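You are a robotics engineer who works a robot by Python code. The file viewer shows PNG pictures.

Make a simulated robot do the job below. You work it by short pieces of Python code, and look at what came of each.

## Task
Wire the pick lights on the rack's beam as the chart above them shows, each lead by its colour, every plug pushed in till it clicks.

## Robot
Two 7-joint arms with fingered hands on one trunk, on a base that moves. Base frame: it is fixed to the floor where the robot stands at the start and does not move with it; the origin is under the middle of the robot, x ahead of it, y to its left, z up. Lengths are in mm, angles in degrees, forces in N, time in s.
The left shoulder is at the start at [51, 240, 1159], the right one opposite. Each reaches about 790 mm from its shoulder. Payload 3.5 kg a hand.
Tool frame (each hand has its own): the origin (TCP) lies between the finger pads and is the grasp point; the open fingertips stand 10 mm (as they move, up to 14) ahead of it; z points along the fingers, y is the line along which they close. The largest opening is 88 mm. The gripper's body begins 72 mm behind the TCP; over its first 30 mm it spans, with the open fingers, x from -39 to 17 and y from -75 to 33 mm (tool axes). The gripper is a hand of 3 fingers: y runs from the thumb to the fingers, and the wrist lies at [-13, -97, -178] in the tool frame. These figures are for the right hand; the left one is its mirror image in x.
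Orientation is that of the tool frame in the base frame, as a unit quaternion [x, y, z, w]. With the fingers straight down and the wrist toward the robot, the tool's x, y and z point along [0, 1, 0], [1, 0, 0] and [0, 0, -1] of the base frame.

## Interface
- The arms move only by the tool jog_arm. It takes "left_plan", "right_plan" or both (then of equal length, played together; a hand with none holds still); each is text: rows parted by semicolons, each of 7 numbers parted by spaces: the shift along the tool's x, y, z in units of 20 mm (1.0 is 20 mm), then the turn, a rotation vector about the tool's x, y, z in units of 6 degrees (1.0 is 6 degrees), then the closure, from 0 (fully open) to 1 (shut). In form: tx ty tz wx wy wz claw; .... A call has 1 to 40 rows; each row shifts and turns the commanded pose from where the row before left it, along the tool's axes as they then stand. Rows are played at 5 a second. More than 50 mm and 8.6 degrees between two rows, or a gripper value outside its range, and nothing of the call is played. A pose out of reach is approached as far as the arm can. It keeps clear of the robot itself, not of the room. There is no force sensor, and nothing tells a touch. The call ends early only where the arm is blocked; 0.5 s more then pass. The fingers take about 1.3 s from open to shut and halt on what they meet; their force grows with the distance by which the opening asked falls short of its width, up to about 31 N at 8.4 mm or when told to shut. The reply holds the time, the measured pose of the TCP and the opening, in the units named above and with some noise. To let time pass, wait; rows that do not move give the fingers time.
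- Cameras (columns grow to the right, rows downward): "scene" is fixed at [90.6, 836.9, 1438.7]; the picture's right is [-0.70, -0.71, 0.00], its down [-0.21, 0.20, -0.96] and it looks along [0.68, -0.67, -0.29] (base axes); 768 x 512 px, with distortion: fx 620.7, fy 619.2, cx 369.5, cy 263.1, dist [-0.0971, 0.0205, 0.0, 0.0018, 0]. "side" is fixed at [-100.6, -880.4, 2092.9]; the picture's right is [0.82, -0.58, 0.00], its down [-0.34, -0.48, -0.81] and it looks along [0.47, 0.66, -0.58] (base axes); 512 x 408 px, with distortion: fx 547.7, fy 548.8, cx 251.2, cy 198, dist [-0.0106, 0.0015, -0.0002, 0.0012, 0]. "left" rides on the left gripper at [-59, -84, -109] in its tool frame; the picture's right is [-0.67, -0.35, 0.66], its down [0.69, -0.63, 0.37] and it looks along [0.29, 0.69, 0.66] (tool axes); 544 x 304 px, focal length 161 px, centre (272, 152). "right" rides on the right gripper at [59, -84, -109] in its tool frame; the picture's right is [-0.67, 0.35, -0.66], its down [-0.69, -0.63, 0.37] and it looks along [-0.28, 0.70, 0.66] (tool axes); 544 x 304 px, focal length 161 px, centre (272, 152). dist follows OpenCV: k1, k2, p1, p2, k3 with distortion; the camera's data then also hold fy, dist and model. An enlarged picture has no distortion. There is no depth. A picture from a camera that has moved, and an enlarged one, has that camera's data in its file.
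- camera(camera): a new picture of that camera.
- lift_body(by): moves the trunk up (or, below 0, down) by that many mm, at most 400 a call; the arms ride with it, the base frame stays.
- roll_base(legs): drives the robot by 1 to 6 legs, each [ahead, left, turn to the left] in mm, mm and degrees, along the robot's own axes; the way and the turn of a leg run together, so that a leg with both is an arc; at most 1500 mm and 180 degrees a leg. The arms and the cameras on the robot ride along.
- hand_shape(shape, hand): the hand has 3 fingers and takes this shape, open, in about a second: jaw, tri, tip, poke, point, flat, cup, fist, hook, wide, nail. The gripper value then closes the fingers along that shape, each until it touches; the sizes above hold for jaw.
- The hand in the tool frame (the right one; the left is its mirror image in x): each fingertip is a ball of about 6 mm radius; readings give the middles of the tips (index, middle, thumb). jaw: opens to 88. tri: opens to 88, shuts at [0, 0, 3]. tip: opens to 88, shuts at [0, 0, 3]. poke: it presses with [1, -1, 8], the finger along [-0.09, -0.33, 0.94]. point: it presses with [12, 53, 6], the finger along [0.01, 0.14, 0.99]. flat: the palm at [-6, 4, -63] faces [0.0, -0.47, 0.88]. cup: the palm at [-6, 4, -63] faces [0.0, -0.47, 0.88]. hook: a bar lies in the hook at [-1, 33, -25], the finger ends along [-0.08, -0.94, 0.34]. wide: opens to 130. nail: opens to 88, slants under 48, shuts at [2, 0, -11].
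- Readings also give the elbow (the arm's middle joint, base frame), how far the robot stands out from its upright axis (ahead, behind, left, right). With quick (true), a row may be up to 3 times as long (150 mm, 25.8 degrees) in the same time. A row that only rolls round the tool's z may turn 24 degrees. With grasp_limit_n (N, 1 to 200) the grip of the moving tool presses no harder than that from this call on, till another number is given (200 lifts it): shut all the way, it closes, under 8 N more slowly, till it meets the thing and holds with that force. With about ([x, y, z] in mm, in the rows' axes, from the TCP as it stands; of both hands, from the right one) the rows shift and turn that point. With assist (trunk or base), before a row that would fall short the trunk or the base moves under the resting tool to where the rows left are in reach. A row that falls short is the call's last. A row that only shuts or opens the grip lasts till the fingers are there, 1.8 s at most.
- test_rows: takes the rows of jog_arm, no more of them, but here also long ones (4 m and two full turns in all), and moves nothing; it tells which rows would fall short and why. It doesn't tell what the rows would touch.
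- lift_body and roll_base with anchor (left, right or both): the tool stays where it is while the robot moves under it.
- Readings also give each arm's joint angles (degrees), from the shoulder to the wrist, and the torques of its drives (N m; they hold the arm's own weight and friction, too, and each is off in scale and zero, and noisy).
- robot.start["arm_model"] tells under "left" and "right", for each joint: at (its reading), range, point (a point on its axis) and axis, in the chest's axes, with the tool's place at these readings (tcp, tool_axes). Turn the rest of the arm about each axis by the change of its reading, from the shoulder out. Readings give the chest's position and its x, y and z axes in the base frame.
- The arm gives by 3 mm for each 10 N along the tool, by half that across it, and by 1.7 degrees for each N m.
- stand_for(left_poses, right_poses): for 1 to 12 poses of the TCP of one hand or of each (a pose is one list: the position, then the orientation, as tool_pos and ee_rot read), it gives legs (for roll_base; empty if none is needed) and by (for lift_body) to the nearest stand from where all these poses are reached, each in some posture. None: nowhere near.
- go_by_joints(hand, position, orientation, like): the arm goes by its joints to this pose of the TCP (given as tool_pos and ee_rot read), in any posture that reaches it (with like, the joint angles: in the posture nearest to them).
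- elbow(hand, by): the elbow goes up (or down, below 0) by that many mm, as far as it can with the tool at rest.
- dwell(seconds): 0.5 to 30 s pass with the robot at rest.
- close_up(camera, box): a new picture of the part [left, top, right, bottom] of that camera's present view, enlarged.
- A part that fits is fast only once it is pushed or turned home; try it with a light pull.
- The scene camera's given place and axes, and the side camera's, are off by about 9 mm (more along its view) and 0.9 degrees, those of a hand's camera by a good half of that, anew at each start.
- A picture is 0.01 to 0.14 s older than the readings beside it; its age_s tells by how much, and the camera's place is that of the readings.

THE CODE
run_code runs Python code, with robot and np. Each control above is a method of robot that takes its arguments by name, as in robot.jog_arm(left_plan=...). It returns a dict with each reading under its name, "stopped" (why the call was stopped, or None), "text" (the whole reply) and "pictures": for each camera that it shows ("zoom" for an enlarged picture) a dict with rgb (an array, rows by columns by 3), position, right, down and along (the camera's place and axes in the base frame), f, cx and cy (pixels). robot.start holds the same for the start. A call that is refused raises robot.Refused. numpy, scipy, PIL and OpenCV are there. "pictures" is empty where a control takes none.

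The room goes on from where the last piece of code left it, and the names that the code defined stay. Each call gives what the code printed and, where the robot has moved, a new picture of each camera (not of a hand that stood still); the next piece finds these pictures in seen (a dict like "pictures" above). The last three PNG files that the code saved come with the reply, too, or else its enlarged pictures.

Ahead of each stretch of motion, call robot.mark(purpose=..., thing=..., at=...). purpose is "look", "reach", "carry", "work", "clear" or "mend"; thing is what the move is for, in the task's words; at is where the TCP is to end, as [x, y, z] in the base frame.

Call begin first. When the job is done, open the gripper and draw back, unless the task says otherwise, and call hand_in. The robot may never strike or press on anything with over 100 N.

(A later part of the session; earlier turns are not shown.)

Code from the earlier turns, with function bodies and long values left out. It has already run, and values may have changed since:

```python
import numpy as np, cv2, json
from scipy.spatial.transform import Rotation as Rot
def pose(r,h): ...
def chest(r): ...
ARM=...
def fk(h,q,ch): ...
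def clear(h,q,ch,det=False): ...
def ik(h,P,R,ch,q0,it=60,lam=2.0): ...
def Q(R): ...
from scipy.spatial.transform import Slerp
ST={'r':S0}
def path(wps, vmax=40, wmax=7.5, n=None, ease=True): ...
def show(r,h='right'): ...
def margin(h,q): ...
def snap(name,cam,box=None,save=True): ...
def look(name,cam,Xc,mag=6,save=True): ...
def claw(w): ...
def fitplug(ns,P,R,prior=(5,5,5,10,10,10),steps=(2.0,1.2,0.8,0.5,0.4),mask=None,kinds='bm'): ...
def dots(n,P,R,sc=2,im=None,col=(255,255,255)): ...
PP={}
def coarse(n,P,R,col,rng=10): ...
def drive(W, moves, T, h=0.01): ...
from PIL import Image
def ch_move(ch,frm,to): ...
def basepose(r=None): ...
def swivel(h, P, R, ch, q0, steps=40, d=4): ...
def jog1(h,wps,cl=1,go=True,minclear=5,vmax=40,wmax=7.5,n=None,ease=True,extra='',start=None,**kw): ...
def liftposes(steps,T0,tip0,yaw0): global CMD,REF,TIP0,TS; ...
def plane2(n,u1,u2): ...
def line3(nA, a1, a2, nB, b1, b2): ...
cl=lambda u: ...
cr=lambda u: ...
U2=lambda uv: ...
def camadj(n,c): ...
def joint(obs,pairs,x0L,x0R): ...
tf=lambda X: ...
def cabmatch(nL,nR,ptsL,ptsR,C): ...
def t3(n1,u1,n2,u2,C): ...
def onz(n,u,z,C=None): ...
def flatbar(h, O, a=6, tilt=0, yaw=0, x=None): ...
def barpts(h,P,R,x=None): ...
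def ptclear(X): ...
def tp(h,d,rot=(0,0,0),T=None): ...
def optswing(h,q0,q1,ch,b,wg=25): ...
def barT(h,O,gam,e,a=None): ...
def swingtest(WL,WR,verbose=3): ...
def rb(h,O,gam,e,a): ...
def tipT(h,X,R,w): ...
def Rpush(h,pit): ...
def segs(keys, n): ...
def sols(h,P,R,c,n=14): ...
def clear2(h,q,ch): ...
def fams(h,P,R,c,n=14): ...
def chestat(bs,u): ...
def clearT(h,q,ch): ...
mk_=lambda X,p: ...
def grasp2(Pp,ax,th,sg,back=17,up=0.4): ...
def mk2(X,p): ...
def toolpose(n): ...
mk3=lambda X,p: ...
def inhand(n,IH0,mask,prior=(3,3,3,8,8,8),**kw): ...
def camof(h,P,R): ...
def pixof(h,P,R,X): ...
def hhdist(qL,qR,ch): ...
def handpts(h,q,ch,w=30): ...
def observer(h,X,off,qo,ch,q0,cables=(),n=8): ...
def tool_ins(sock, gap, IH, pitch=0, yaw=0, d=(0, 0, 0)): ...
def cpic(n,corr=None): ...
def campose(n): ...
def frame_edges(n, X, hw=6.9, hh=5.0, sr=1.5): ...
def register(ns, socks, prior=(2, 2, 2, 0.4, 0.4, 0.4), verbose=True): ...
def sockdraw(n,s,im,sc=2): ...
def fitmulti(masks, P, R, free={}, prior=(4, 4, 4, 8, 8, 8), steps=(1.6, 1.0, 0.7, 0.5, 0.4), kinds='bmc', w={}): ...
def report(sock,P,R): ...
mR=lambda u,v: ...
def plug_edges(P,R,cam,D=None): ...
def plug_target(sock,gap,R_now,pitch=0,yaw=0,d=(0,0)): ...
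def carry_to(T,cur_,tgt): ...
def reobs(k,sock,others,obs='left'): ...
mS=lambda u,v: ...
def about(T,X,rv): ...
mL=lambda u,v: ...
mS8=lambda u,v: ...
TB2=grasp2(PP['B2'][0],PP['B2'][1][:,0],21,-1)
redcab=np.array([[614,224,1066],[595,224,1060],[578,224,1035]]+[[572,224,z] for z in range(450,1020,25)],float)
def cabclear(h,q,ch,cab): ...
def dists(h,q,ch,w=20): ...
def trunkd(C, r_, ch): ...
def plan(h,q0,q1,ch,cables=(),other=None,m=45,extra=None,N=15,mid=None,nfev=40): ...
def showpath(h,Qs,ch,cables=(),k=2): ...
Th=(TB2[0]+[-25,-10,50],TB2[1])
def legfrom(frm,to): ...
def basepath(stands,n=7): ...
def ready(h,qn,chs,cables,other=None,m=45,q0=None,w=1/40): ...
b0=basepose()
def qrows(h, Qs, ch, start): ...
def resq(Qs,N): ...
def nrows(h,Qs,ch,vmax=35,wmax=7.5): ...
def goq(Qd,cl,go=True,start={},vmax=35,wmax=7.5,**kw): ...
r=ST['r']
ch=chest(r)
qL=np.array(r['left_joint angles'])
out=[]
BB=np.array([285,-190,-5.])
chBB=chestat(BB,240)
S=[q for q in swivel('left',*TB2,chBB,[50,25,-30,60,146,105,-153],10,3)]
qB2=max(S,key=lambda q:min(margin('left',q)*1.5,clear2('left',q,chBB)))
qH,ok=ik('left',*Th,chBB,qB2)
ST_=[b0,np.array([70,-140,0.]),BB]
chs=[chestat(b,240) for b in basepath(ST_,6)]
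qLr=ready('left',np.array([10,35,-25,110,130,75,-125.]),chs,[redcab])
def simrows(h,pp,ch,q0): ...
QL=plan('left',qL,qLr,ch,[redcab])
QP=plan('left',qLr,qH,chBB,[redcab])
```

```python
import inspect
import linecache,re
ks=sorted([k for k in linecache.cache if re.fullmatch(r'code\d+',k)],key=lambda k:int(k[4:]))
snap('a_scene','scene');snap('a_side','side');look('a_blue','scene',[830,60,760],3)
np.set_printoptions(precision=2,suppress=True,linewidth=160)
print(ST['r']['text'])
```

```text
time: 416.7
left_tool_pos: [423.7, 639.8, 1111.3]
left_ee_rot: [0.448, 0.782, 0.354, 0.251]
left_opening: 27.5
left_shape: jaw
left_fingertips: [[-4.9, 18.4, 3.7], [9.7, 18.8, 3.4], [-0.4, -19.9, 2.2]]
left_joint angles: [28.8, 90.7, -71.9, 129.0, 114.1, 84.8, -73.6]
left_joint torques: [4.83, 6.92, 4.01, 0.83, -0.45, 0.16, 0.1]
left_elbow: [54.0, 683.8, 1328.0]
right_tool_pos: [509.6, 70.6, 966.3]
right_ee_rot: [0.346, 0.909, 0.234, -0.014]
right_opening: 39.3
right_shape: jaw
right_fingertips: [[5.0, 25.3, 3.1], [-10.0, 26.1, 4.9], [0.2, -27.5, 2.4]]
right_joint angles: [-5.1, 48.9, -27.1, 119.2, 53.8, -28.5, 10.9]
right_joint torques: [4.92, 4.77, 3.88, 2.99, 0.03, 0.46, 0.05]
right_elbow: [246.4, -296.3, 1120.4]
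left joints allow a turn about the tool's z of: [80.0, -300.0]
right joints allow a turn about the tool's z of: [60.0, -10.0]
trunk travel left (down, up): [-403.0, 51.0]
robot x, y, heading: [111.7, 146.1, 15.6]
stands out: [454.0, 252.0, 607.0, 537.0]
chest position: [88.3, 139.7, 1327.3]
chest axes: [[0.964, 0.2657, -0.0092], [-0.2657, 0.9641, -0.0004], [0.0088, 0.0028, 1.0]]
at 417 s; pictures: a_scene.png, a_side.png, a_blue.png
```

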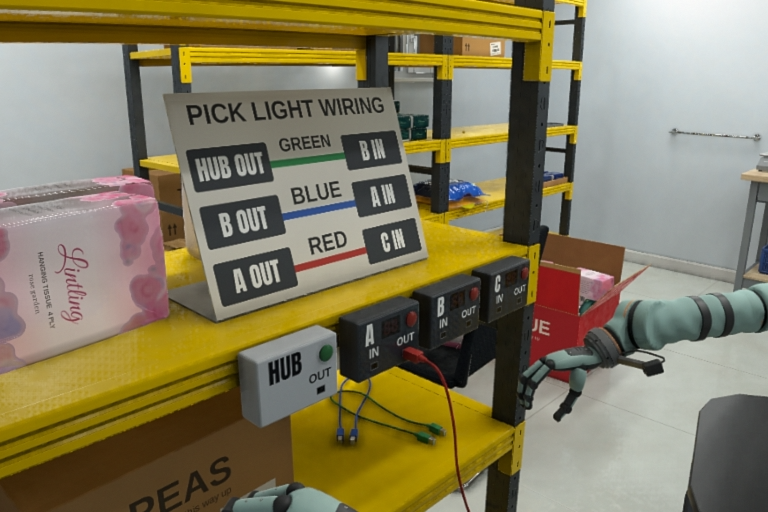

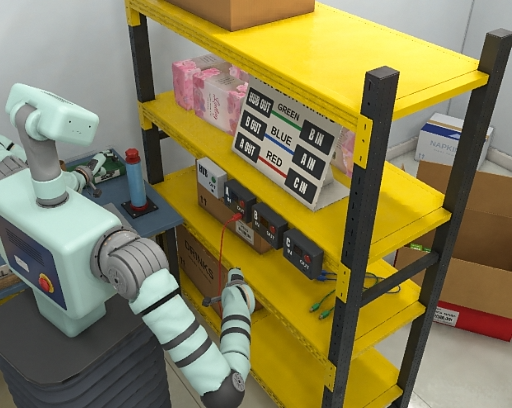

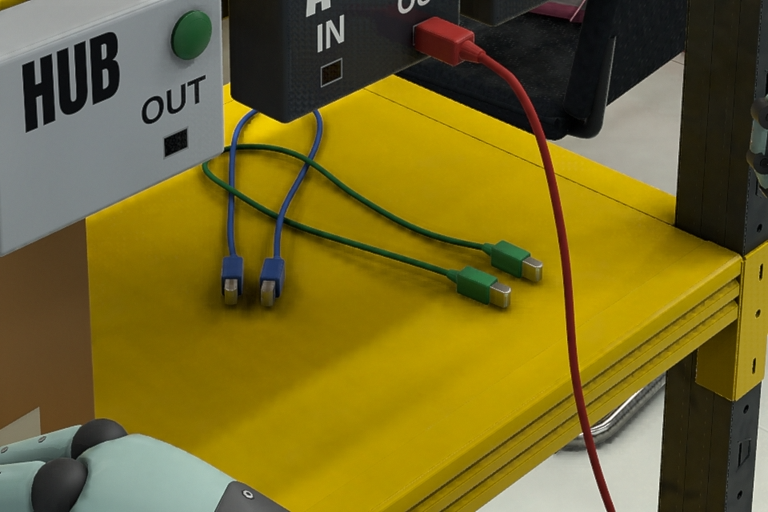

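```python
r=ST['r'];ch=chest(r);qL=np.array(r['left_joint angles']);qR=np.array(r['right_joint angles'])
showpath('left',np.linspace(qL,qLr,9),ch,[redcab],1)
for q in np.linspace(qL,qLr,5):print(fk('left',q,ch)[2][3].round(),clear('left',q,ch,True))
print(qLr,qB2,qH,BB,ST_)
for b in basepath(ST_,6):
    c=chestat(b,240);print(b.round(),clear('left',qLr,c,True),round(cabclear('left',qLr,c,redcab)),clear('right',qR,c,True),round(cabclear('right',qR,c,redcab)),fk('left',qLr,c)[0].round(),fk('right',qR,c)[0].round())
showpath('left',QP,chBB,[redcab],1)
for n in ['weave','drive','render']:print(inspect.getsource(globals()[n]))
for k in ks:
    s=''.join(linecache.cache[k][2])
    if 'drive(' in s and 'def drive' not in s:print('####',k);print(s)
```

```text
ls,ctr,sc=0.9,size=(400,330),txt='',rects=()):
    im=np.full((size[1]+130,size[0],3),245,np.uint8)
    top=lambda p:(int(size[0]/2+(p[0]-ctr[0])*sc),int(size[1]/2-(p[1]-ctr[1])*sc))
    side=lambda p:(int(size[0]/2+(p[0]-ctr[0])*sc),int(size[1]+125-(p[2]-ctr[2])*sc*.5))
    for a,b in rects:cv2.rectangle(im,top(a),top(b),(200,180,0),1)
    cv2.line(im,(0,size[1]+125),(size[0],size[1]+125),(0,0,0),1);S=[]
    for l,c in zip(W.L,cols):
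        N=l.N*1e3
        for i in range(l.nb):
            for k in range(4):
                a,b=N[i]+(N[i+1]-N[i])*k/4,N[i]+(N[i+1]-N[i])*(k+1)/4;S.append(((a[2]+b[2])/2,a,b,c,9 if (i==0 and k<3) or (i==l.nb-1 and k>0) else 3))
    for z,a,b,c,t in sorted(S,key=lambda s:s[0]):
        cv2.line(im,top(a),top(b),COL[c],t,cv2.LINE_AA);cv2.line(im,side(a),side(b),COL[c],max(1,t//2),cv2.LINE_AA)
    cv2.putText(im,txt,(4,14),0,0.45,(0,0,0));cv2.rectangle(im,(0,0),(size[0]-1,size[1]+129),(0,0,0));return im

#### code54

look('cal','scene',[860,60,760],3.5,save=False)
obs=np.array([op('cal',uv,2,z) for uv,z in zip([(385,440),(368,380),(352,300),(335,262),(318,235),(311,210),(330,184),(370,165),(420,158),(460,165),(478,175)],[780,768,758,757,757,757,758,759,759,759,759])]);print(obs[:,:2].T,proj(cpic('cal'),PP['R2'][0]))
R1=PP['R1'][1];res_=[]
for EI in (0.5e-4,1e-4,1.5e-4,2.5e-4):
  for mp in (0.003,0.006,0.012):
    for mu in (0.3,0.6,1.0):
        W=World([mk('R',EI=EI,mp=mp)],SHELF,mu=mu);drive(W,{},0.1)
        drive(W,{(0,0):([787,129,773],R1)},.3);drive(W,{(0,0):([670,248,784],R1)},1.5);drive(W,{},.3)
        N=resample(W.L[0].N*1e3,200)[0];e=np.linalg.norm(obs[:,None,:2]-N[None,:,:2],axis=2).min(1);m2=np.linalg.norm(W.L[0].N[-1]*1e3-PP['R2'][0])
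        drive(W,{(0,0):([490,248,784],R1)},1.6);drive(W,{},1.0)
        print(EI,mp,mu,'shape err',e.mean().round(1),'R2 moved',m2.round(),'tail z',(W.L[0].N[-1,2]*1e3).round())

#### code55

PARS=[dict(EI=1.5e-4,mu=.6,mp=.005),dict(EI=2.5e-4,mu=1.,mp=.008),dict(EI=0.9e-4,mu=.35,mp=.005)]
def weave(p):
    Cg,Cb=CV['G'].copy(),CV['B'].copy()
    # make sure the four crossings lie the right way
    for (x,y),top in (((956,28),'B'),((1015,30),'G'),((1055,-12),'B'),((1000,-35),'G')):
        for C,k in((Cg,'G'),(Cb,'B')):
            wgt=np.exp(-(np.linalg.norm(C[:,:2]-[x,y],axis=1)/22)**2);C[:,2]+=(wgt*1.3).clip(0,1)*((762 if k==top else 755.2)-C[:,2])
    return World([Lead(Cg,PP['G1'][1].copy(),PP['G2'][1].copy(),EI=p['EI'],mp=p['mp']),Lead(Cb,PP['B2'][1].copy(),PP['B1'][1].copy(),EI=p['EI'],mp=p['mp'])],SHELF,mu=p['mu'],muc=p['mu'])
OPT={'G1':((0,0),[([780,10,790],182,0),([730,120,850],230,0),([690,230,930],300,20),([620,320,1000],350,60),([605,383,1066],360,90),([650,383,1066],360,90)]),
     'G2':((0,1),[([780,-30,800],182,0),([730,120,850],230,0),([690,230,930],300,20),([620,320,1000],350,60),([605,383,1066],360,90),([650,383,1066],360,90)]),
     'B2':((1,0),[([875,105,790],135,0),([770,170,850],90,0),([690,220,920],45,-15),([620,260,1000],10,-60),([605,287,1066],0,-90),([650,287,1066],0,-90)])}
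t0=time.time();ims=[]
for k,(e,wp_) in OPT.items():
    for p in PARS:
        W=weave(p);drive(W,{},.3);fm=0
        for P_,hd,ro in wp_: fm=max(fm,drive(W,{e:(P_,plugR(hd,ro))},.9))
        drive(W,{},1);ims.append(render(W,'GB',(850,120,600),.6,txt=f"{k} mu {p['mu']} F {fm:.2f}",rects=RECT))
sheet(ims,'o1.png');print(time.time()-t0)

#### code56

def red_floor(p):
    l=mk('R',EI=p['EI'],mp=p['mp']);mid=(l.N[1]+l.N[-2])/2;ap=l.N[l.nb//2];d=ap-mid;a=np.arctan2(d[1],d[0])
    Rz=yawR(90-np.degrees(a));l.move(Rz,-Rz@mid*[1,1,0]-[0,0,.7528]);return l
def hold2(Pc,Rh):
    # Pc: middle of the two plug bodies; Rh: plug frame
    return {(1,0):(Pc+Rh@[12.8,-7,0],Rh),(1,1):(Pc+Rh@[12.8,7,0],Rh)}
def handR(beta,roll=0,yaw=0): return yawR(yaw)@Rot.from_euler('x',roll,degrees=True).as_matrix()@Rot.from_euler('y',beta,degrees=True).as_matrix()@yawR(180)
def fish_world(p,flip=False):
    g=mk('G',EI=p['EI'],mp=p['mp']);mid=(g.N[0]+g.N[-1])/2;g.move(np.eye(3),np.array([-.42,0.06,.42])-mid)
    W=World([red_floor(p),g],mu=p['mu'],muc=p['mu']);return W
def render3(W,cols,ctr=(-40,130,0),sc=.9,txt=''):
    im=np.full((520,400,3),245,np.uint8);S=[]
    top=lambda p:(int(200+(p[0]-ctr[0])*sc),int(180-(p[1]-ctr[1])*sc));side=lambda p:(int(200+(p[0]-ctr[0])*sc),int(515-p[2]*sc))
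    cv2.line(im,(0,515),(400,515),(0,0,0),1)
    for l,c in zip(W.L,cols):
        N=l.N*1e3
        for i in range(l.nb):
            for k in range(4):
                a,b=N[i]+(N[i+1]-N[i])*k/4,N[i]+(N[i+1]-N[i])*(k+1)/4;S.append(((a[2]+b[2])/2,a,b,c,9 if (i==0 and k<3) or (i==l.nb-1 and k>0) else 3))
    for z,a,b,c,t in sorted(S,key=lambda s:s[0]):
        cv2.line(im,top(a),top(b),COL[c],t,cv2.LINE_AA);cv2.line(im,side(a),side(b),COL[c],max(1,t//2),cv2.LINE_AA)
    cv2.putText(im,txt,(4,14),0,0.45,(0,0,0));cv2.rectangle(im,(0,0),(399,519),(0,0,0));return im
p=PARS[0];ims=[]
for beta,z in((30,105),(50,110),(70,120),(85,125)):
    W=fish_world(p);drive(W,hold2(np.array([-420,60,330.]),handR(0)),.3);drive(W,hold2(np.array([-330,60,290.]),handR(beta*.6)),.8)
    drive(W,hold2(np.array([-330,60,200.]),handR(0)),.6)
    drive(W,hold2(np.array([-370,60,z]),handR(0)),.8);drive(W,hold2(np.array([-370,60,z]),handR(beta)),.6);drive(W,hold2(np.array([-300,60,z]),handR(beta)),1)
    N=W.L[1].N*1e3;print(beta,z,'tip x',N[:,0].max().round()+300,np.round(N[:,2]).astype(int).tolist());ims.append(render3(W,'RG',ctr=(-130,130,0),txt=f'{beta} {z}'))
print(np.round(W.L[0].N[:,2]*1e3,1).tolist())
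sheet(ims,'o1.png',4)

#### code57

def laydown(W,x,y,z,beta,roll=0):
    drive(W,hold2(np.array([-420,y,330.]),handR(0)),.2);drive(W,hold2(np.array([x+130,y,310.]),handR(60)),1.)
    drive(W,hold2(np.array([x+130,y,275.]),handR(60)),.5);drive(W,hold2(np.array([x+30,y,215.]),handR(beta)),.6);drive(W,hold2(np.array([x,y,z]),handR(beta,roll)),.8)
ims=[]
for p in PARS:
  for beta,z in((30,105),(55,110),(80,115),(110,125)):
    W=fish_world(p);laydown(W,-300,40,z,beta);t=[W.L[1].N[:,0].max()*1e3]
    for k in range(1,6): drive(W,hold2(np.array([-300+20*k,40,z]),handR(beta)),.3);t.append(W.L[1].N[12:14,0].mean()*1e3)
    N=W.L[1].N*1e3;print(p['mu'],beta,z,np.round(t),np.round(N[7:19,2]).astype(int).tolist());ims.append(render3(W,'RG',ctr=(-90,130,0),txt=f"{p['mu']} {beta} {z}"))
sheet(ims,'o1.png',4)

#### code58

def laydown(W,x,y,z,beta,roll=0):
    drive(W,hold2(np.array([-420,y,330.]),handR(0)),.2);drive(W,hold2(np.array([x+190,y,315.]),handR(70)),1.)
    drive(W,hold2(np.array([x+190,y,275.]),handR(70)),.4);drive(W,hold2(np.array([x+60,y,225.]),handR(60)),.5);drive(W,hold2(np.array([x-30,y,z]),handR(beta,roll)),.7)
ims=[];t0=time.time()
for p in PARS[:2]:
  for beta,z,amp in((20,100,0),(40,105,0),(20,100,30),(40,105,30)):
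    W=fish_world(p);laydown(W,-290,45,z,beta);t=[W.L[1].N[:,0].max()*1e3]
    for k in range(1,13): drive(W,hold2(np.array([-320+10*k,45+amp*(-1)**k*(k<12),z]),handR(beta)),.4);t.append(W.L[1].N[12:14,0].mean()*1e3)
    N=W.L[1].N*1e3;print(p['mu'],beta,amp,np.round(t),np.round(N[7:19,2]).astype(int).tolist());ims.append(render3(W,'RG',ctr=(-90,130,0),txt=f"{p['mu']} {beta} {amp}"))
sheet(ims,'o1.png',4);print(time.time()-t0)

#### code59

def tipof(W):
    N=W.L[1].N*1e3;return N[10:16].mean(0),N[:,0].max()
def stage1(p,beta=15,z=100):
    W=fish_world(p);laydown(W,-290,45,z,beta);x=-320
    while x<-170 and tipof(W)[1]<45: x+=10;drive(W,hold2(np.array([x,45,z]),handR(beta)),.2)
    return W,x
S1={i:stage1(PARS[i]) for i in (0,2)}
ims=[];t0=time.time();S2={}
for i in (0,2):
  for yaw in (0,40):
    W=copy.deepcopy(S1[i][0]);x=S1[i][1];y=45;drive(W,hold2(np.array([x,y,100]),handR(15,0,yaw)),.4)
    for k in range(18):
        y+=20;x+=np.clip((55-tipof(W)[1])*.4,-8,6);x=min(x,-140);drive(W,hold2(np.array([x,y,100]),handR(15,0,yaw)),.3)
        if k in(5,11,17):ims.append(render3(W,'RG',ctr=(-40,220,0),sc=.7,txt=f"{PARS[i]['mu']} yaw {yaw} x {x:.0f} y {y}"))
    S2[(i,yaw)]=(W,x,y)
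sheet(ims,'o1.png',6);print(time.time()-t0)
at 417 s; pictures: none, as the robot has not moved
```

```python
showpath('left',np.linspace(qL,qLr,9),ch,[redcab],1)
for q in np.linspace(qL,qLr,5):print(fk('left',q,ch)[2][3].round(),clear('left',q,ch,True))
print(qLr,qB2,qH,BB,ST_)
for b in basepath(ST_,6):
    c=chestat(b,240);print(b.round(),clear('left',qLr,c,True),round(cabclear('left',qLr,c,redcab)),clear('right',qR,c,True),round(cabclear('right',qR,c,redcab)),fk('left',qLr,c)[0].round(),fk('right',qR,c)[0].round())
showpath('left',QP,chBB,[redcab],1)
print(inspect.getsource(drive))
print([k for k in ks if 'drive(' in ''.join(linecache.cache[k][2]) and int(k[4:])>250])
```

```text
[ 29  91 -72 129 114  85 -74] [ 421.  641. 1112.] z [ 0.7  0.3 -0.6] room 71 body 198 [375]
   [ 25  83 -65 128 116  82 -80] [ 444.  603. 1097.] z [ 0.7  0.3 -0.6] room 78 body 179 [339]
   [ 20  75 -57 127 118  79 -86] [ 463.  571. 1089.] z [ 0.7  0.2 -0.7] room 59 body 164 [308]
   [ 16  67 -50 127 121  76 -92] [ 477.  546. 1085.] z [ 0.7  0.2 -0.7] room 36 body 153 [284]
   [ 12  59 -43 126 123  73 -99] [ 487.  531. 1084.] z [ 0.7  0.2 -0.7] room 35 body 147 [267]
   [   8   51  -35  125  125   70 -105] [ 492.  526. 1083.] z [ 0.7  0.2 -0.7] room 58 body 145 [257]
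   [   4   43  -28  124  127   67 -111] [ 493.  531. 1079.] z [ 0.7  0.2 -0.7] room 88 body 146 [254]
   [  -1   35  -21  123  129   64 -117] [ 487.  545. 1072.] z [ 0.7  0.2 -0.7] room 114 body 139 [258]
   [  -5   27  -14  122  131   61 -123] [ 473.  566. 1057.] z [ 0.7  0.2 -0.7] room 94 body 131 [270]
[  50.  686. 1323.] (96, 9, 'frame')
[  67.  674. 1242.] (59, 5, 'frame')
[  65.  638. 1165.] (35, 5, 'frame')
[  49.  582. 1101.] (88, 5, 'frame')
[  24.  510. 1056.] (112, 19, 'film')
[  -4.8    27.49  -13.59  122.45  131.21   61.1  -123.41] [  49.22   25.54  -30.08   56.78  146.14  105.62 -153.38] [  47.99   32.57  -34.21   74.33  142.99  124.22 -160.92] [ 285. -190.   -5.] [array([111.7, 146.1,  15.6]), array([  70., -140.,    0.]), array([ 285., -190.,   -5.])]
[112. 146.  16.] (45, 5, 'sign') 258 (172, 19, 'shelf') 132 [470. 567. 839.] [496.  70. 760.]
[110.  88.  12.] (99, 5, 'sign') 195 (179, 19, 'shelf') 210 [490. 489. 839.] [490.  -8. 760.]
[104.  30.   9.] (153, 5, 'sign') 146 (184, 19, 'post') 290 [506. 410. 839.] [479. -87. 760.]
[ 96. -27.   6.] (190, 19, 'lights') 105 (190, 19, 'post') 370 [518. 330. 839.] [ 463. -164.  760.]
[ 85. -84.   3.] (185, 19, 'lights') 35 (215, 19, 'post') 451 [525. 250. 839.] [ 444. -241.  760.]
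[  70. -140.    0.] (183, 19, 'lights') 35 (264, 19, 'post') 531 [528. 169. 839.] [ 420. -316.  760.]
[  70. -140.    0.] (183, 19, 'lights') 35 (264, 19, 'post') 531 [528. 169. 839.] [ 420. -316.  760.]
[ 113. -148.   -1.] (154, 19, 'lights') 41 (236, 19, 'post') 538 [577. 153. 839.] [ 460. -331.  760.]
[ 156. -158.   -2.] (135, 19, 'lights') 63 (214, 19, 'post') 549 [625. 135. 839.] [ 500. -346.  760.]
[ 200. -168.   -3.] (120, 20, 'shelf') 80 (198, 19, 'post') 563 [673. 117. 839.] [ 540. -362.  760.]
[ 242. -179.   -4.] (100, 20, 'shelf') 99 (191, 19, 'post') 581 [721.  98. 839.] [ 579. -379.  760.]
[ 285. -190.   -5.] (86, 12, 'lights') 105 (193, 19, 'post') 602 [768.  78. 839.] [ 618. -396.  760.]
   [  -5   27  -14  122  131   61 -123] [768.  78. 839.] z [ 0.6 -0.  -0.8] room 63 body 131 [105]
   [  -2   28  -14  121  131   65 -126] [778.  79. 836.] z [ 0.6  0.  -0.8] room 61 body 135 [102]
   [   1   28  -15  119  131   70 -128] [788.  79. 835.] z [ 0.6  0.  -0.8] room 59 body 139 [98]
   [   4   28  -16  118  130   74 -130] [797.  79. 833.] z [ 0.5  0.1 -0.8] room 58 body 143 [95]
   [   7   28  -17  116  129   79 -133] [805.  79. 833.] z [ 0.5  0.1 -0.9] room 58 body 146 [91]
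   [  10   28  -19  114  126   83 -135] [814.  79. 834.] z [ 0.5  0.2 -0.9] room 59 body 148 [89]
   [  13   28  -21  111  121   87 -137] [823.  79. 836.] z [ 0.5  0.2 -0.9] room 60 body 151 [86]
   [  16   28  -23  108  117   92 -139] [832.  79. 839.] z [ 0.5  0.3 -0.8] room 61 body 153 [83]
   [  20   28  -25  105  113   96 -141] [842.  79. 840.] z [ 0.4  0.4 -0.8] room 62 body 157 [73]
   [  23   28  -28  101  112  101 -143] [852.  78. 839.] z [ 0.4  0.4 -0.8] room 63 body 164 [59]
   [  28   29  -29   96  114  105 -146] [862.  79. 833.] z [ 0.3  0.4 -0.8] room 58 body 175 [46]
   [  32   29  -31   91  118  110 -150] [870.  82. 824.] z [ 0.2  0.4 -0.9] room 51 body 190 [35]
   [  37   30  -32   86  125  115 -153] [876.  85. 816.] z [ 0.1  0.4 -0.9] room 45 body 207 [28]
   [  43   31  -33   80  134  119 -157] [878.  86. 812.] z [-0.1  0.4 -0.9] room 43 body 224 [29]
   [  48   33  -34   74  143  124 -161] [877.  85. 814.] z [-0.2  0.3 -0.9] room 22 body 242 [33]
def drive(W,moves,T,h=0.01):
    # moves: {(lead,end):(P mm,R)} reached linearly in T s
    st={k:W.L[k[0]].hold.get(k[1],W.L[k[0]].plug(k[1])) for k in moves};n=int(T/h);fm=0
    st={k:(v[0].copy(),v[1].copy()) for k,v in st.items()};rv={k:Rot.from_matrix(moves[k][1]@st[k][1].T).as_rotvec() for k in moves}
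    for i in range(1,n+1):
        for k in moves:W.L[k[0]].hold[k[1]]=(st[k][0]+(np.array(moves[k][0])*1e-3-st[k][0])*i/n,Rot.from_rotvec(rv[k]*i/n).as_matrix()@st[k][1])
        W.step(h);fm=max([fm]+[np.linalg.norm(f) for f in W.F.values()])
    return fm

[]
at 417 s; pictures: none, as the robot has not moved
```

```python
b0=basepose();B1_=np.array([45,-140,0.])
for b in basepath([b0,B1_],6):
    c=ch_move(ch,b0,b);print(b.round(),clear('left',qL,c,True),round(cabclear('left',qL,c,redcab)),clear('right',qR,c,True),round(cabclear('right',qR,c,redcab)))
c1=ch_move(ch,b0,B1_)
showpath('left',np.linspace(qL,qLr,7),c1,[redcab],1)
ok=min(clear('left',q,c1) for q in np.linspace(qL,qLr,7))>40
if ok:
    robot.mark(purpose='reach',thing="blue lead's plug on the middle shelf",at=[float(v) for v in TB2[0]])
    r=robot.roll_base(legs=[legfrom(b0,B1_)]);show(r,'left');print(basepose())
    ch=chest(r);Pq,Rq=fk('left',qLr,ch)[:2];print('to',Pq)
    r=robot.go_by_joints(hand='left',position=Pq.tolist(),orientation=Q(Rq),like=qLr.tolist());show(r,'left');print(r['trunk travel left (down, up)'])
```

```text
[112. 146.  16.] (96, 9, 'frame') 375 (109, 19, 'lights') 130
[105.  88.  12.] (145, 8, 'frame') 317 (122, 19, 'lights') 210
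[94. 30.  9.] (183, 5, 'frame') 268 (138, 19, 'lights') 292
[ 81. -28.   6.] (189, 19, 'lights') 215 (175, 19, 'lights') 374
[ 65. -84.   3.] (183, 19, 'lights') 155 (232, 19, 'post') 455
[  45. -140.    0.] (180, 19, 'lights') 116 (283, 19, 'post') 537
   [ 29  91 -72 129 114  85 -74] [ 476.  253. 1112.] z [ 0.8  0.1 -0.6] room 143 body 198 [116]
   [ 23  80 -62 128 117  81 -82] [ 492.  198. 1094.] z [ 0.8  0.1 -0.6] room 127 body 174 [92]
   [ 18  70 -52 127 120  77 -90] [ 502.  155. 1086.] z [ 0.8  0.  -0.7] room 116 body 156 [97]
   [ 12  59 -43 126 123  73 -99] [ 509.  129. 1084.] z [ 0.7 -0.  -0.7] room 109 body 147 [108]
   [   6   49  -33  125  126   69 -107] [ 515.  123. 1082.] z [ 0.7 -0.  -0.7] room 104 body 145 [108]
   [   1   38  -23  124  128   65 -115] [ 515.  137. 1075.] z [ 0.7 -0.  -0.7] room 104 body 142 [94]
   [  -5   27  -14  122  131   61 -123] [ 506.  168. 1057.] z [ 0.7  0.  -0.7] room 113 body 131 [70]
t 419.2 stopped None | left [ 478.4  246.  1112.3] open 27.5 q [28.8, 90.8, -71.8, 129.2, 114.0, 84.9, -73.8] elbow [136.7, 390.8, 1325.3] clear (181, 19, 'lights')
[  50.6 -143.8   -0.4]
to [ 504.97  161.86 1057.27]
t 421.8 stopped None | left [ 505.6  162.2 1057.9] open 27.5 q [-4.0, 33.0, -17.2, 123.3, 129.0, 65.0, -118.5] elbow [65.9, 254.9, 1066.1] clear (148, 19, 'lights')
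[-402.0, 53.0]
at 422 s; pictures: scene, right, left, side
```

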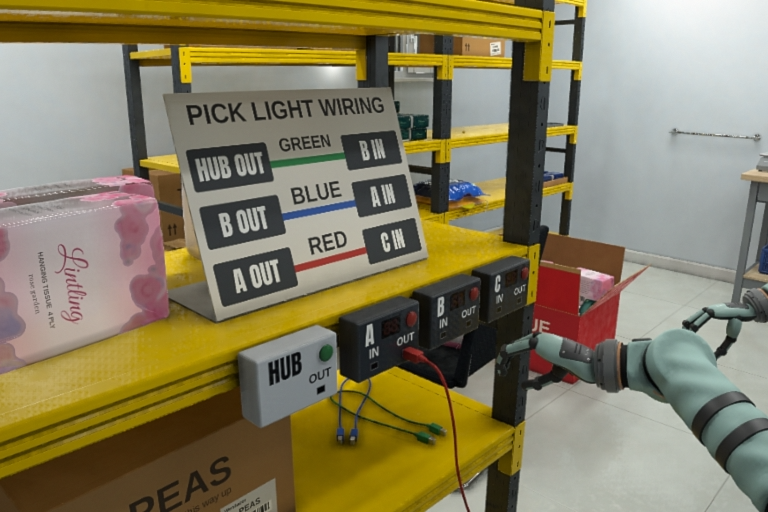

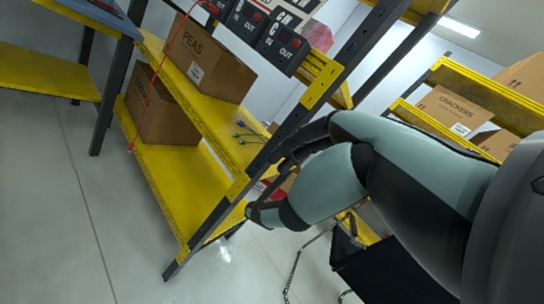

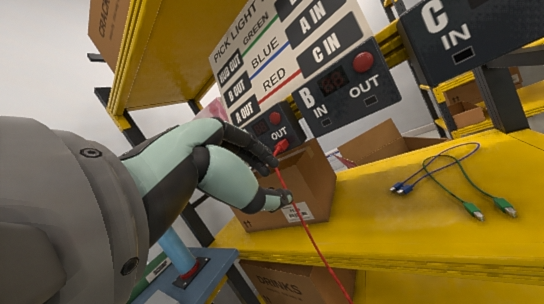

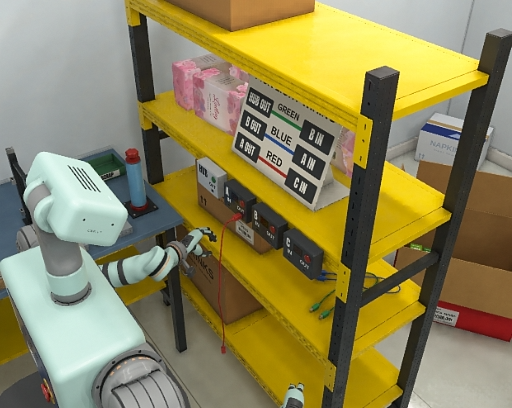

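```python
r=robot.lift_body(by=-162);show(r,'left');show(r,'right');print(r['trunk travel left (down, up)'])
ch=chest(r);qL=np.array(r['left_joint angles']);qR=np.array(r['right_joint angles']);b0=basepose()
for b in basepath([b0,BB],7):
    c=ch_move(ch,b0,b);print(b.round(),clear('left',qL,c,True),round(cabclear('left',qL,c,redcab)),clear('right',qR,c,True),fk('left',qL,c)[0].round(),fk('right',qR,c)[0].round())
print(c[0],chBB[0])
```

```text
t 424.3 stopped None | left [503.9 162.2 896.2] open 27.5 q [3.4, 52.7, -28.9, 130.9, 121.7, 81.6, -104.8] elbow [112.2, 323.1, 963.3] clear (173, 19, 'lights')
t 424.3 stopped None | right [ 408.2 -322.6  804.8] open 39.3 q [-4.4, 54.9, -27.4, 126.0, 40.3, -24.5, 23.8] elbow [73.5, -624.2, 972.4] clear (286, 19, 'post')
[-240.0, 215.0]
[  51. -144.   -0.] (173, 19, 'lights') 62 (286, 19, 'post') [502. 164. 898.] [ 405. -322.  807.]
[  90. -150.   -1.] (136, 19, 'lights') 45 (258, 19, 'post') [546. 151. 898.] [ 442. -333.  807.]
[ 129. -157.   -2.] (104, 19, 'lights') 54 (235, 19, 'post') [589. 138. 898.] [ 479. -345.  807.]
[ 168. -164.   -3.] (81, 19, 'lights') 72 (215, 19, 'post') [632. 124. 898.] [ 516. -357.  807.]
[ 207. -172.   -3.] (73, 19, 'lights') 86 (201, 19, 'post') [675. 110. 898.] [ 552. -369.  807.]
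[ 246. -181.   -4.] (72, 14, 'lights') 95 (193, 19, 'post') [718.  95. 898.] [ 588. -383.  807.]
[ 285. -190.   -5.] (60, 14, 'lights') 70 (193, 19, 'post') [760.  80. 898.] [ 624. -396.  807.]
[ 289.71 -190.16 1163.4 ] [ 293.77 -190.77 1163.01]
at 424 s; pictures: scene, right, left, side
```

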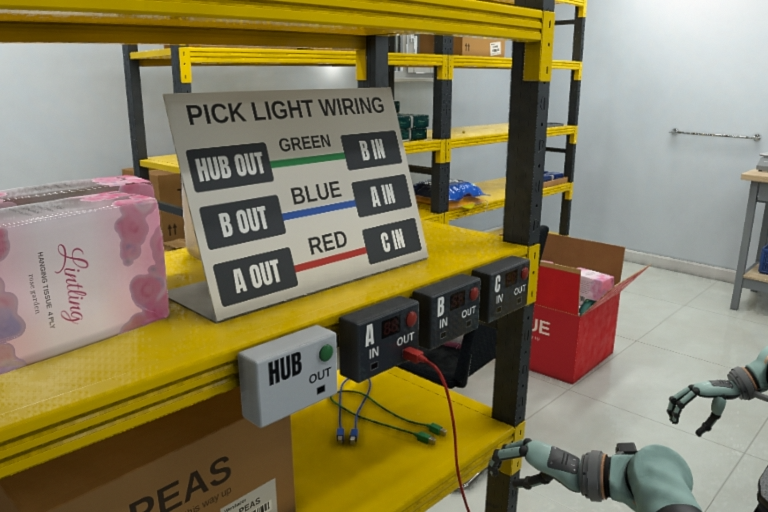

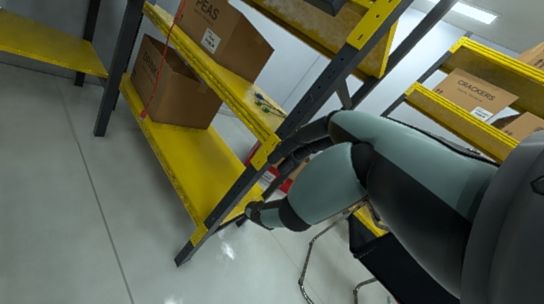

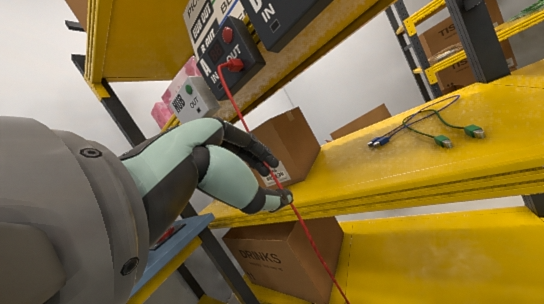

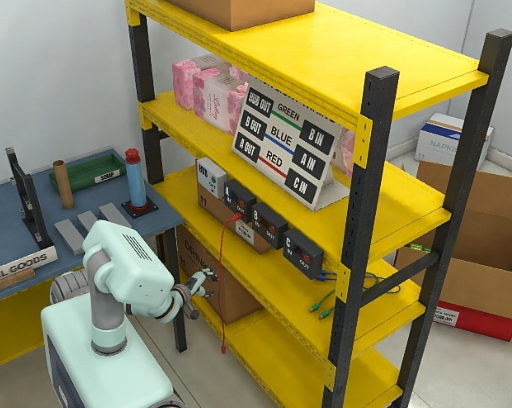

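```python
r=robot.roll_base(legs=[legfrom(b0,BB)]);show(r,'left');print(basepose(),r['stands out'])
ch=chest(r);qL=np.array(r['left_joint angles'])
look('Sb0','scene',PP['B2'][0],6);look('Lb0','left',PP['B2'][0]+[0,0,0],5)
T0=pose(r,'left')
Th2=(TB2[0]+[-18,-6,32],TB2[1])
pp=path([T0,Th2],30,6);Qs=simrows('left',pp,ch,qL);showpath('left',Qs,ch,[redcab],2)
for q in Qs[::3]:print(fk('left',q,ch)[2][3].round(),clear('left',q,ch,True))
```

```text
t 426.7 stopped None | left [762.3  76.7 897. ] open 27.5 q [3.5, 52.6, -29.0, 130.8, 121.6, 81.7, -104.9] elbow [385.5, 271.7, 963.4] clear (60, 14, 'lights')
[ 282. -190.   -5.] [481.0, 259.0, 546.0, 557.0]
   [   4   52  -29  131  122   82 -105] [762.  77. 897.] z [ 0.7 -0.  -0.7] room 61 body 139 [69]
   [   9   51  -30  128  127   87 -113] [775.  78. 886.] z [ 0.6  0.  -0.8] room 44 body 153 [58]
   [  18   49  -31  122  134   98 -126] [799.  80. 866.] z [ 0.5  0.1 -0.9] room 18 body 182 [36]
   [  27   46  -33  112  140  108 -136] [823.  83. 846.] z [ 0.3  0.2 -0.9] room 13 body 207 [15]
   [  36   42  -36   99  144  114 -144] [847.  85. 827.] z [ 0.1  0.2 -1. ] room 27 body 225 [-11]
   [  45   37  -38   81  148  117 -151] [871.  87. 807.] z [-0.1  0.3 -1. ] room 26 body 239 [7]
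   [  50   33  -39   68  150  117 -154] [884.  89. 796.] z [-0.2  0.3 -0.9] room 20 body 248 [37]
[388. 273. 963.] (61, 14, 'lights')
[431. 258. 958.] (29, 12, 'lights')
[495. 227. 961.] (13, 12, 'lights')
[555. 183. 976.] (29, 9, 'lights')
[595. 135. 991.] (20, 6, 'lights')
at 427 s; pictures: scene, right, left, side, Sb0.png, Lb0.png
```

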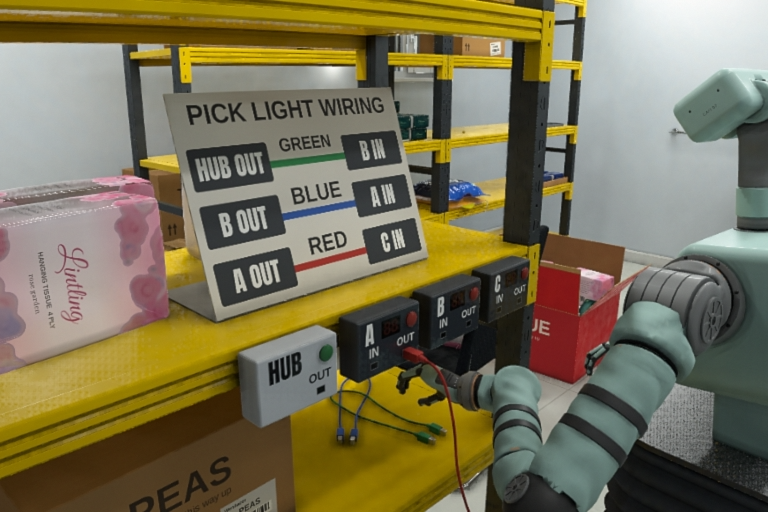

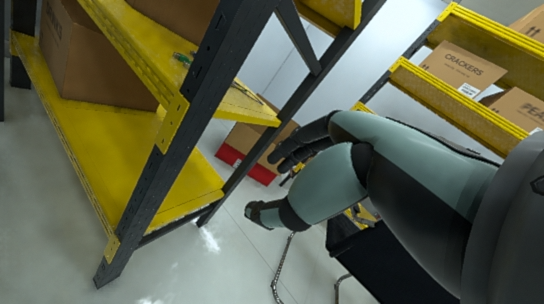

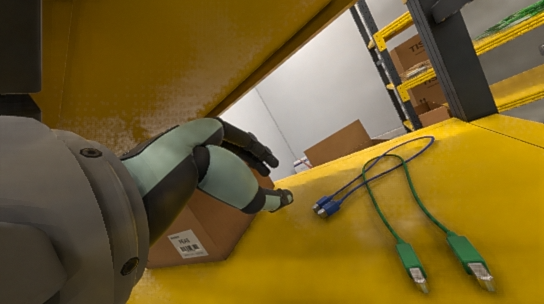

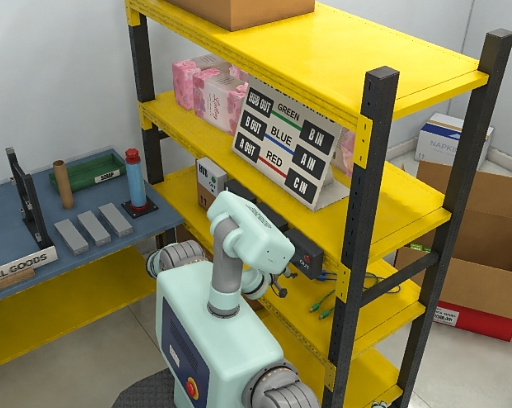

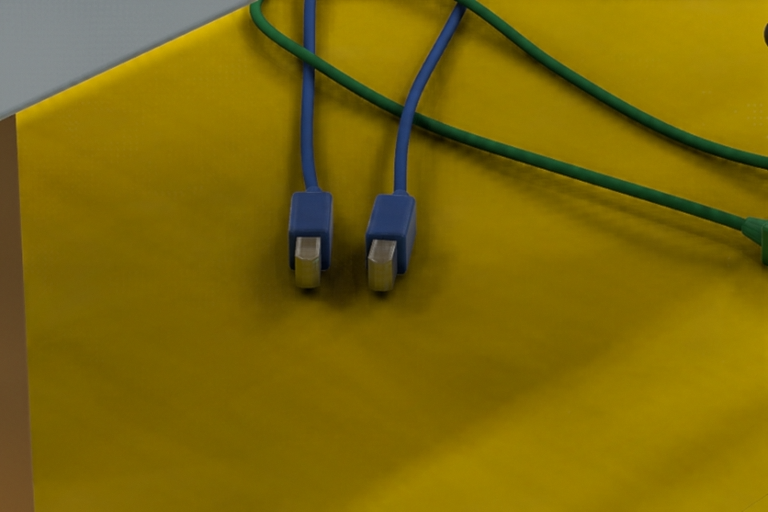

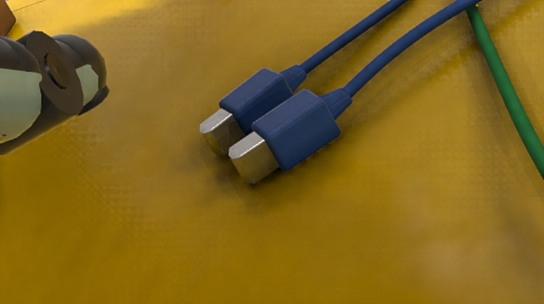

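```python
for k in ('B2','B1'):
    (P_,R_),per,info,x=fitmulti({'Sb0':None,'Lb0':None},*PP[k],free={'Lb0':2.5},kinds='bm',steps=(3,2,1.2,0.8,0.5))
    print(k,P_,Rot.from_matrix(R_).as_euler('ZYX',degrees=True),info,'hand view',per['Lb0'][0]);globals()['F'+k]=per
im=dots('Lb0',*FB2['Lb0']);im=dots('Lb0',*FB1['Lb0'],im=im,col=(255,0,0));Image.fromarray(im).save('o1.png')
im=dots('Sb0',*FB2['Sb0']);im=dots('Sb0',*FB1['Sb0'],im=im,col=(255,0,0));Image.fromarray(im[250:700,400:1000]).save('o2.png')
S=swivel('left',*T0,ch,qL,14,4);S.sort(key=lambda q:q[1])
for q in S[::3]:print(q.round(),fk('left',q,ch)[2][3].round(),round(margin('left',q)))
for u in (180,200,220,240):
  for bx in (0,):
    c=chestat(basepose(),u);c=(c[0]+ch[0]-chestat(basepose(),240)[0],c[1])
    S=swivel('left',*TB2,c,qB2,10,3);S.sort(key=lambda q:q[1]);print('u',u)
    for q in S[::3]:print('  ',q.round(),fk('left',q,c)[2][3].round(),round(margin('left',q)),round(clear2('left',q,c)))
print(ARM['left']['rng'].T)
```

```text
B2 [889.1  110.78 762.56] [128.25   0.23   0.84] {'Sb0': (98, 0.08), 'Lb0': (92, 0.16)} hand view [889.73 109.78 762.92]
B1 [910.47 126.21 760.97] [135.11   0.09   1.69] {'Sb0': (101, 0.09), 'Lb0': (77, 0.09)} hand view [913.67 128.91 760.25]
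[  -7.   20.   -7.  130.  134.   57. -132.] [314. 150. 877.] 14
[  -6.   27.  -11.  130.  130.   62. -125.] [324. 182. 890.] 14
[  -4.   34.  -15.  130.  127.   67. -119.] [338. 211. 906.] 14
[  -2.   41.  -20.  130.  125.   72. -113.] [355. 238. 925.] 14
[   1.   48.  -25.  131.  123.   78. -108.] [374. 261. 947.] 13
[   5.   54.  -31.  131.  121.   83. -104.] [395. 279. 971.] 13
[ 10.  60. -38. 131. 120.  89. -99.] [416. 292. 994.] 13
[ 15.  65. -45. 131. 119.  93. -96.] [ 437.  300. 1017.] 13
[ 21.  69. -53. 132. 118.  98. -92.] [ 456.  304. 1038.] 12
[ 28.  71. -61. 132. 118. 101. -89.] [ 474.  305. 1057.] 12
u 180
   [  50.   30.  -23.   75.  134.  126. -170.] [605. 127. 905.] 2 79
   [  51.   33.  -27.   75.  138.  126. -167.] [609. 135. 914.] 5 71
   [  53.   36.  -32.   76.  144.  125. -163.] [614. 145. 925.] 9 62
   [  54.   38.  -37.   76.  149.  124. -159.] [619. 153. 937.] 13 52
   [  56.   41.  -42.   76.  154.  123. -155.] [623. 159. 949.] 10 42
   [  59.   43.  -47.   76.  160.  121. -151.] [628. 165. 961.] 4 33
u 200
   [  47.   23.  -16.   69.  129.  118. -170.] [592.  99. 912.] 2 80
   [  48.   26.  -21.   69.  134.  119. -167.] [596. 110. 919.] 5 73
   [  50.   29.  -26.   70.  139.  119. -164.] [601. 122. 929.] 8 65
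   [  51.   32.  -31.   70.  144.  119. -160.] [606. 131. 939.] 12 56
   [  53.   35.  -37.   70.  150.  118. -156.] [611. 140. 950.] 14 47
   [  55.   37.  -42.   70.  155.  117. -153.] [616. 146. 962.] 9 36
   [  57.   39.  -47.   70.  160.  116. -149.] [621. 152. 973.] 4 24
u 220
   [  46.   18.  -12.   63.  128.  110. -167.] [584.  80. 930.] 5 74
   [  47.   22.  -17.   63.  133.  111. -164.] [588.  93. 937.] 8 67
   [  48.   25.  -23.   63.  138.  112. -161.] [593. 104. 945.] 11 61
   [  50.   28.  -29.   63.  144.  112. -158.] [598. 114. 954.] 14 51
   [  51.   30.  -34.   63.  149.  112. -154.] [603. 122. 963.] 15 40
   [  53.   33.  -40.   63.  154.  111. -151.] [608. 130. 973.] 10 28
   [  55.   35.  -46.   63.  160.  110. -147.] [613. 135. 984.] 4 17
u 240
   [  47.   16.  -10.   55.  129.  102. -162.] [581.  67. 955.] 10 57
   [  47.   19.  -16.   55.  134.  103. -160.] [585.  78. 960.] 12 52
   [  48.   22.  -22.   55.  139.  104. -157.] [589.  89. 967.] 15 44
   [  49.   24.  -28.   55.  145.  105. -154.] [593.  98. 974.] 18 35
   [  51.   27.  -34.   55.  150.  105. -151.] [598. 106. 982.] 14 26
   [  52.   29.  -40.   55.  155.  104. -148.] [603. 113. 991.] 9 16
   [  54.   31.  -45.   56.  161.  103. -145.] [ 607.  118. 1000.] 3 6
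[[ -66.  -23. -147.    2. -164. -164. -172.]
 [ 170.  147.  147.  144.  164.  164.  172.]]
at 427 s; pictures: o1.png, o2.png
```

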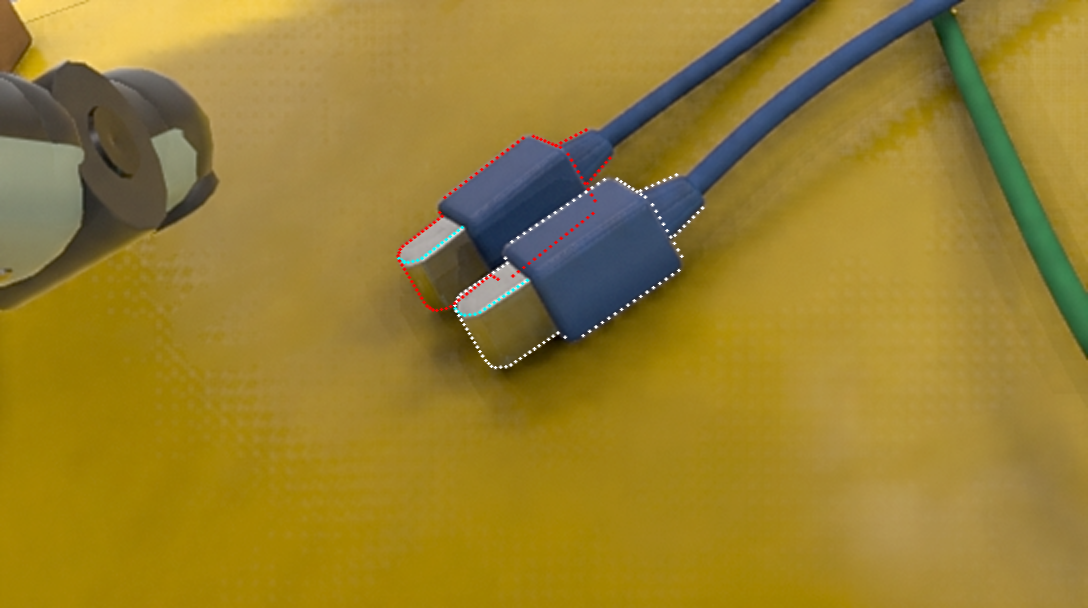

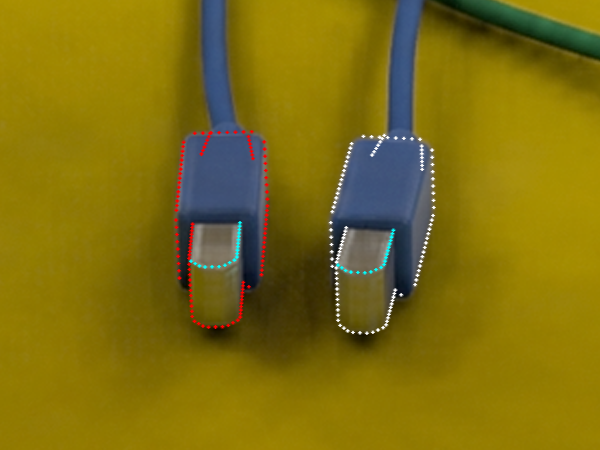

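```python
c240=chestat(basepose(),240)
for u in (240,210):
    c=chestat(basepose(),u);c=(c[0]+ch[0]-c240[0],c[1]@c240[1].T@ch[1]);Ts=(T0[0]+[0,0,u-240],T0[1])
    for q2 in (22,30,38):
        S=swivel('left',*Ts,c,qL,16,3);q0=min(S,key=lambda q:abs(q[1]-q2))
        sl=Slerp([0,1],Rot.from_matrix([Ts[1],TB2[1]]))
        pp=path([Ts,(np.array([815,78,828.]),sl(0.4).as_matrix()),(np.array([872,88,800.]),sl(0.9).as_matrix()),(TB2[0]+[-3,-3,22],TB2[1]),TB2],25,6);Qs=simrows('left',pp,c,q0)
        print(u,q0.round(),fk('left',q0,c)[2][3].round(),'->',Qs[-1].round(),'min clear',round(min(clear2('left',q,c) for q in Qs)),'cable',round(min(cabclear('left',q,c,redcab) for q in Qs)),'margin',round(min(margin('left',q) for q in Qs)))
```

```text
240 [  -6.   25.  -10.  130.  131.   60. -127.] [321. 171. 885.] -> [  47.   16.  -10.   55.  129.  102. -162.] min clear 37 cable 72 margin 3
240 [  -5.   30.  -13.  130.  129.   64. -122.] [330. 194. 896.] -> [  47.   18.  -16.   55.  134.  103. -160.] min clear 37 cable 53 margin 7
240 [  -3.   37.  -17.  130.  126.   69. -116.] [345. 223. 914.] -> [  48.   22.  -22.   55.  139.  104. -157.] min clear 37 cable 31 margin 11
210 [  -6.   25.   -9.  132.  131.   61. -127.] [321. 173. 855.] -> [  47.   23.  -19.   66.  133.  115. -166.] min clear 36 cable 35 margin 2
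210 [  -5.   30.  -12.  132.  128.   64. -122.] [331. 196. 866.] -> [  47.   23.  -19.   66.  133.  115. -166.] min clear 36 cable 35 margin 2
210 [  -3.   38.  -16.  133.  125.   70. -117.] [346. 225. 884.] -> [  48.   25.  -22.   66.  136.  115. -164.] min clear 36 cable 14 margin 5
at 427 s; pictures: none, as the robot has not moved
```

```python
r=robot.elbow(hand='left',by=-57);show(r,'left');ch=chest(r);qL=np.array(r['left_joint angles']);Ts=pose(r,'left')
sl=Slerp([0,1],Rot.from_matrix([Ts[1],TB2[1]]))
wps=[(np.array([815,78,828.]),sl(0.4).as_matrix()),(np.array([858,85,806.]),sl(0.8).as_matrix())]
pp=path([Ts]+wps,25,6);Qs=simrows('left',pp,ch,qL);print(Qs[-1].round(),round(min(clear2('left',q,ch) for q in Qs)),round(min(cabclear('left',q,ch,redcab) for q in Qs)))
if min(clear2('left',q,ch) for q in Qs)>30:
    r=jog1('left',wps,cl=claw(26),vmax=25,wmax=6,minclear=20);print(chest(r)[0],r['trunk travel left (down, up)'])
```

```text
t 427.8 stopped None | left [763.8  75.5 894. ] open 27.5 q [-3.9, 35.2, -15.7, 130.1, 126.9, 67.6, -118.0] elbow [338.0, 213.1, 909.6] clear (61, 14, 'lights')
[  34.   28.  -22.   88.  133.  114. -159.] 39 38
10 rows; room (39, 12, 'lights', 6) margin 13 q [  34.   28.  -22.   88.  133.  114. -159.]
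t 430.0 stopped None | left [856.3  84.4 808.4] open 27.5 q [33.5, 29.1, -22.3, 90.3, 133.2, 115.2, -159.0] elbow [530.0, 144.8, 936.0] clear (45, 10, 'lights')
   err [-1.7 -0.6  2.4] [-0.   -0.35 -0.16] [[-4.9, 18.4, 3.7], [9.7, 18.8, 3.4], [-0.4, -19.9, 2.2]]
[ 289.4 -191.6 1163.7] [-240.0, 215.0]
at 430 s; pictures: scene, left, side
```

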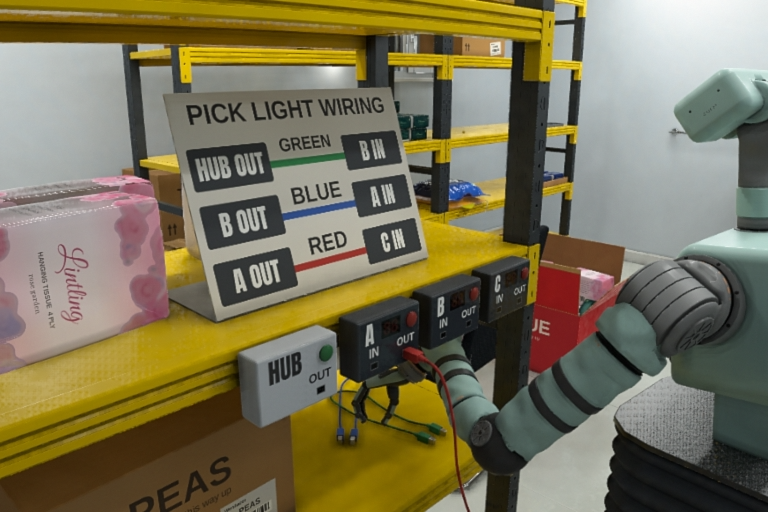

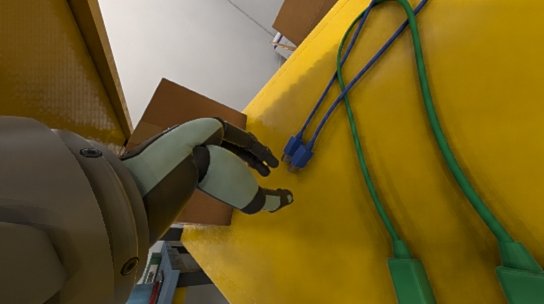

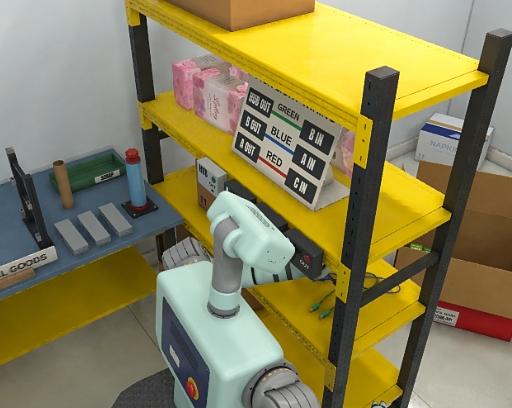

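```python
look('Lb1','left',PP['B2'][0],5);look('Sb1','scene',PP['B2'][0],6,save=False)
for k in ('B2','B1'):
    P1=coarse('Lb1',*PP[k]) if False else PP[k][0]
    (P_,R_),per,info,x=fitmulti({'Lb1':None,'Lb0':None},P1,PP[k][1],free={'Lb0':1.5},kinds='bm',steps=(3,2,1.2,0.8,0.5))
    print(k,P_,Rot.from_matrix(R_).as_euler('ZYX',degrees=True),info,'Lb0',per['Lb0'][0]);globals()['F'+k]=per
    P2,R2_,info,_=fitplug(['Lb1'],P_,R_);print('  alone',P2,Rot.from_matrix(R2_).as_euler('ZYX',degrees=True),info)
im=dots('Lb1',*FB2['Lb1']);im=dots('Lb1',*FB1['Lb1'],im=im,col=(255,0,0));Image.fromarray(im).save('o1.png')
print(cpic('Lb1')['position'],cpic('Lb0')['position'])
```

```text
B2 [890.97 109.43 760.31] [125.6    2.27  -2.54] {'Lb1': (96, 0.06), 'Lb0': (93, 0.17)} Lb0 [890.82 110.33 762.1 ]
  alone [890.97 109.38 760.32] [125.09   3.     0.59] {'Lb1': (96, 0.06)}
B1 [911.72 128.76 758.33] [133.35   1.5    4.38] {'Lb1': (79, 0.05), 'Lb0': (79, 0.09)} Lb0 [914.64 129.5  759.66]
  alone [911.87 128.92 758.15] [132.82   2.4   -0.52] {'Lb1': (79, 0.07)}
[821.61 -39.7  891.42] [644.77 -13.18 936.83]
at 430 s; pictures: Lb1.png, o1.png
```

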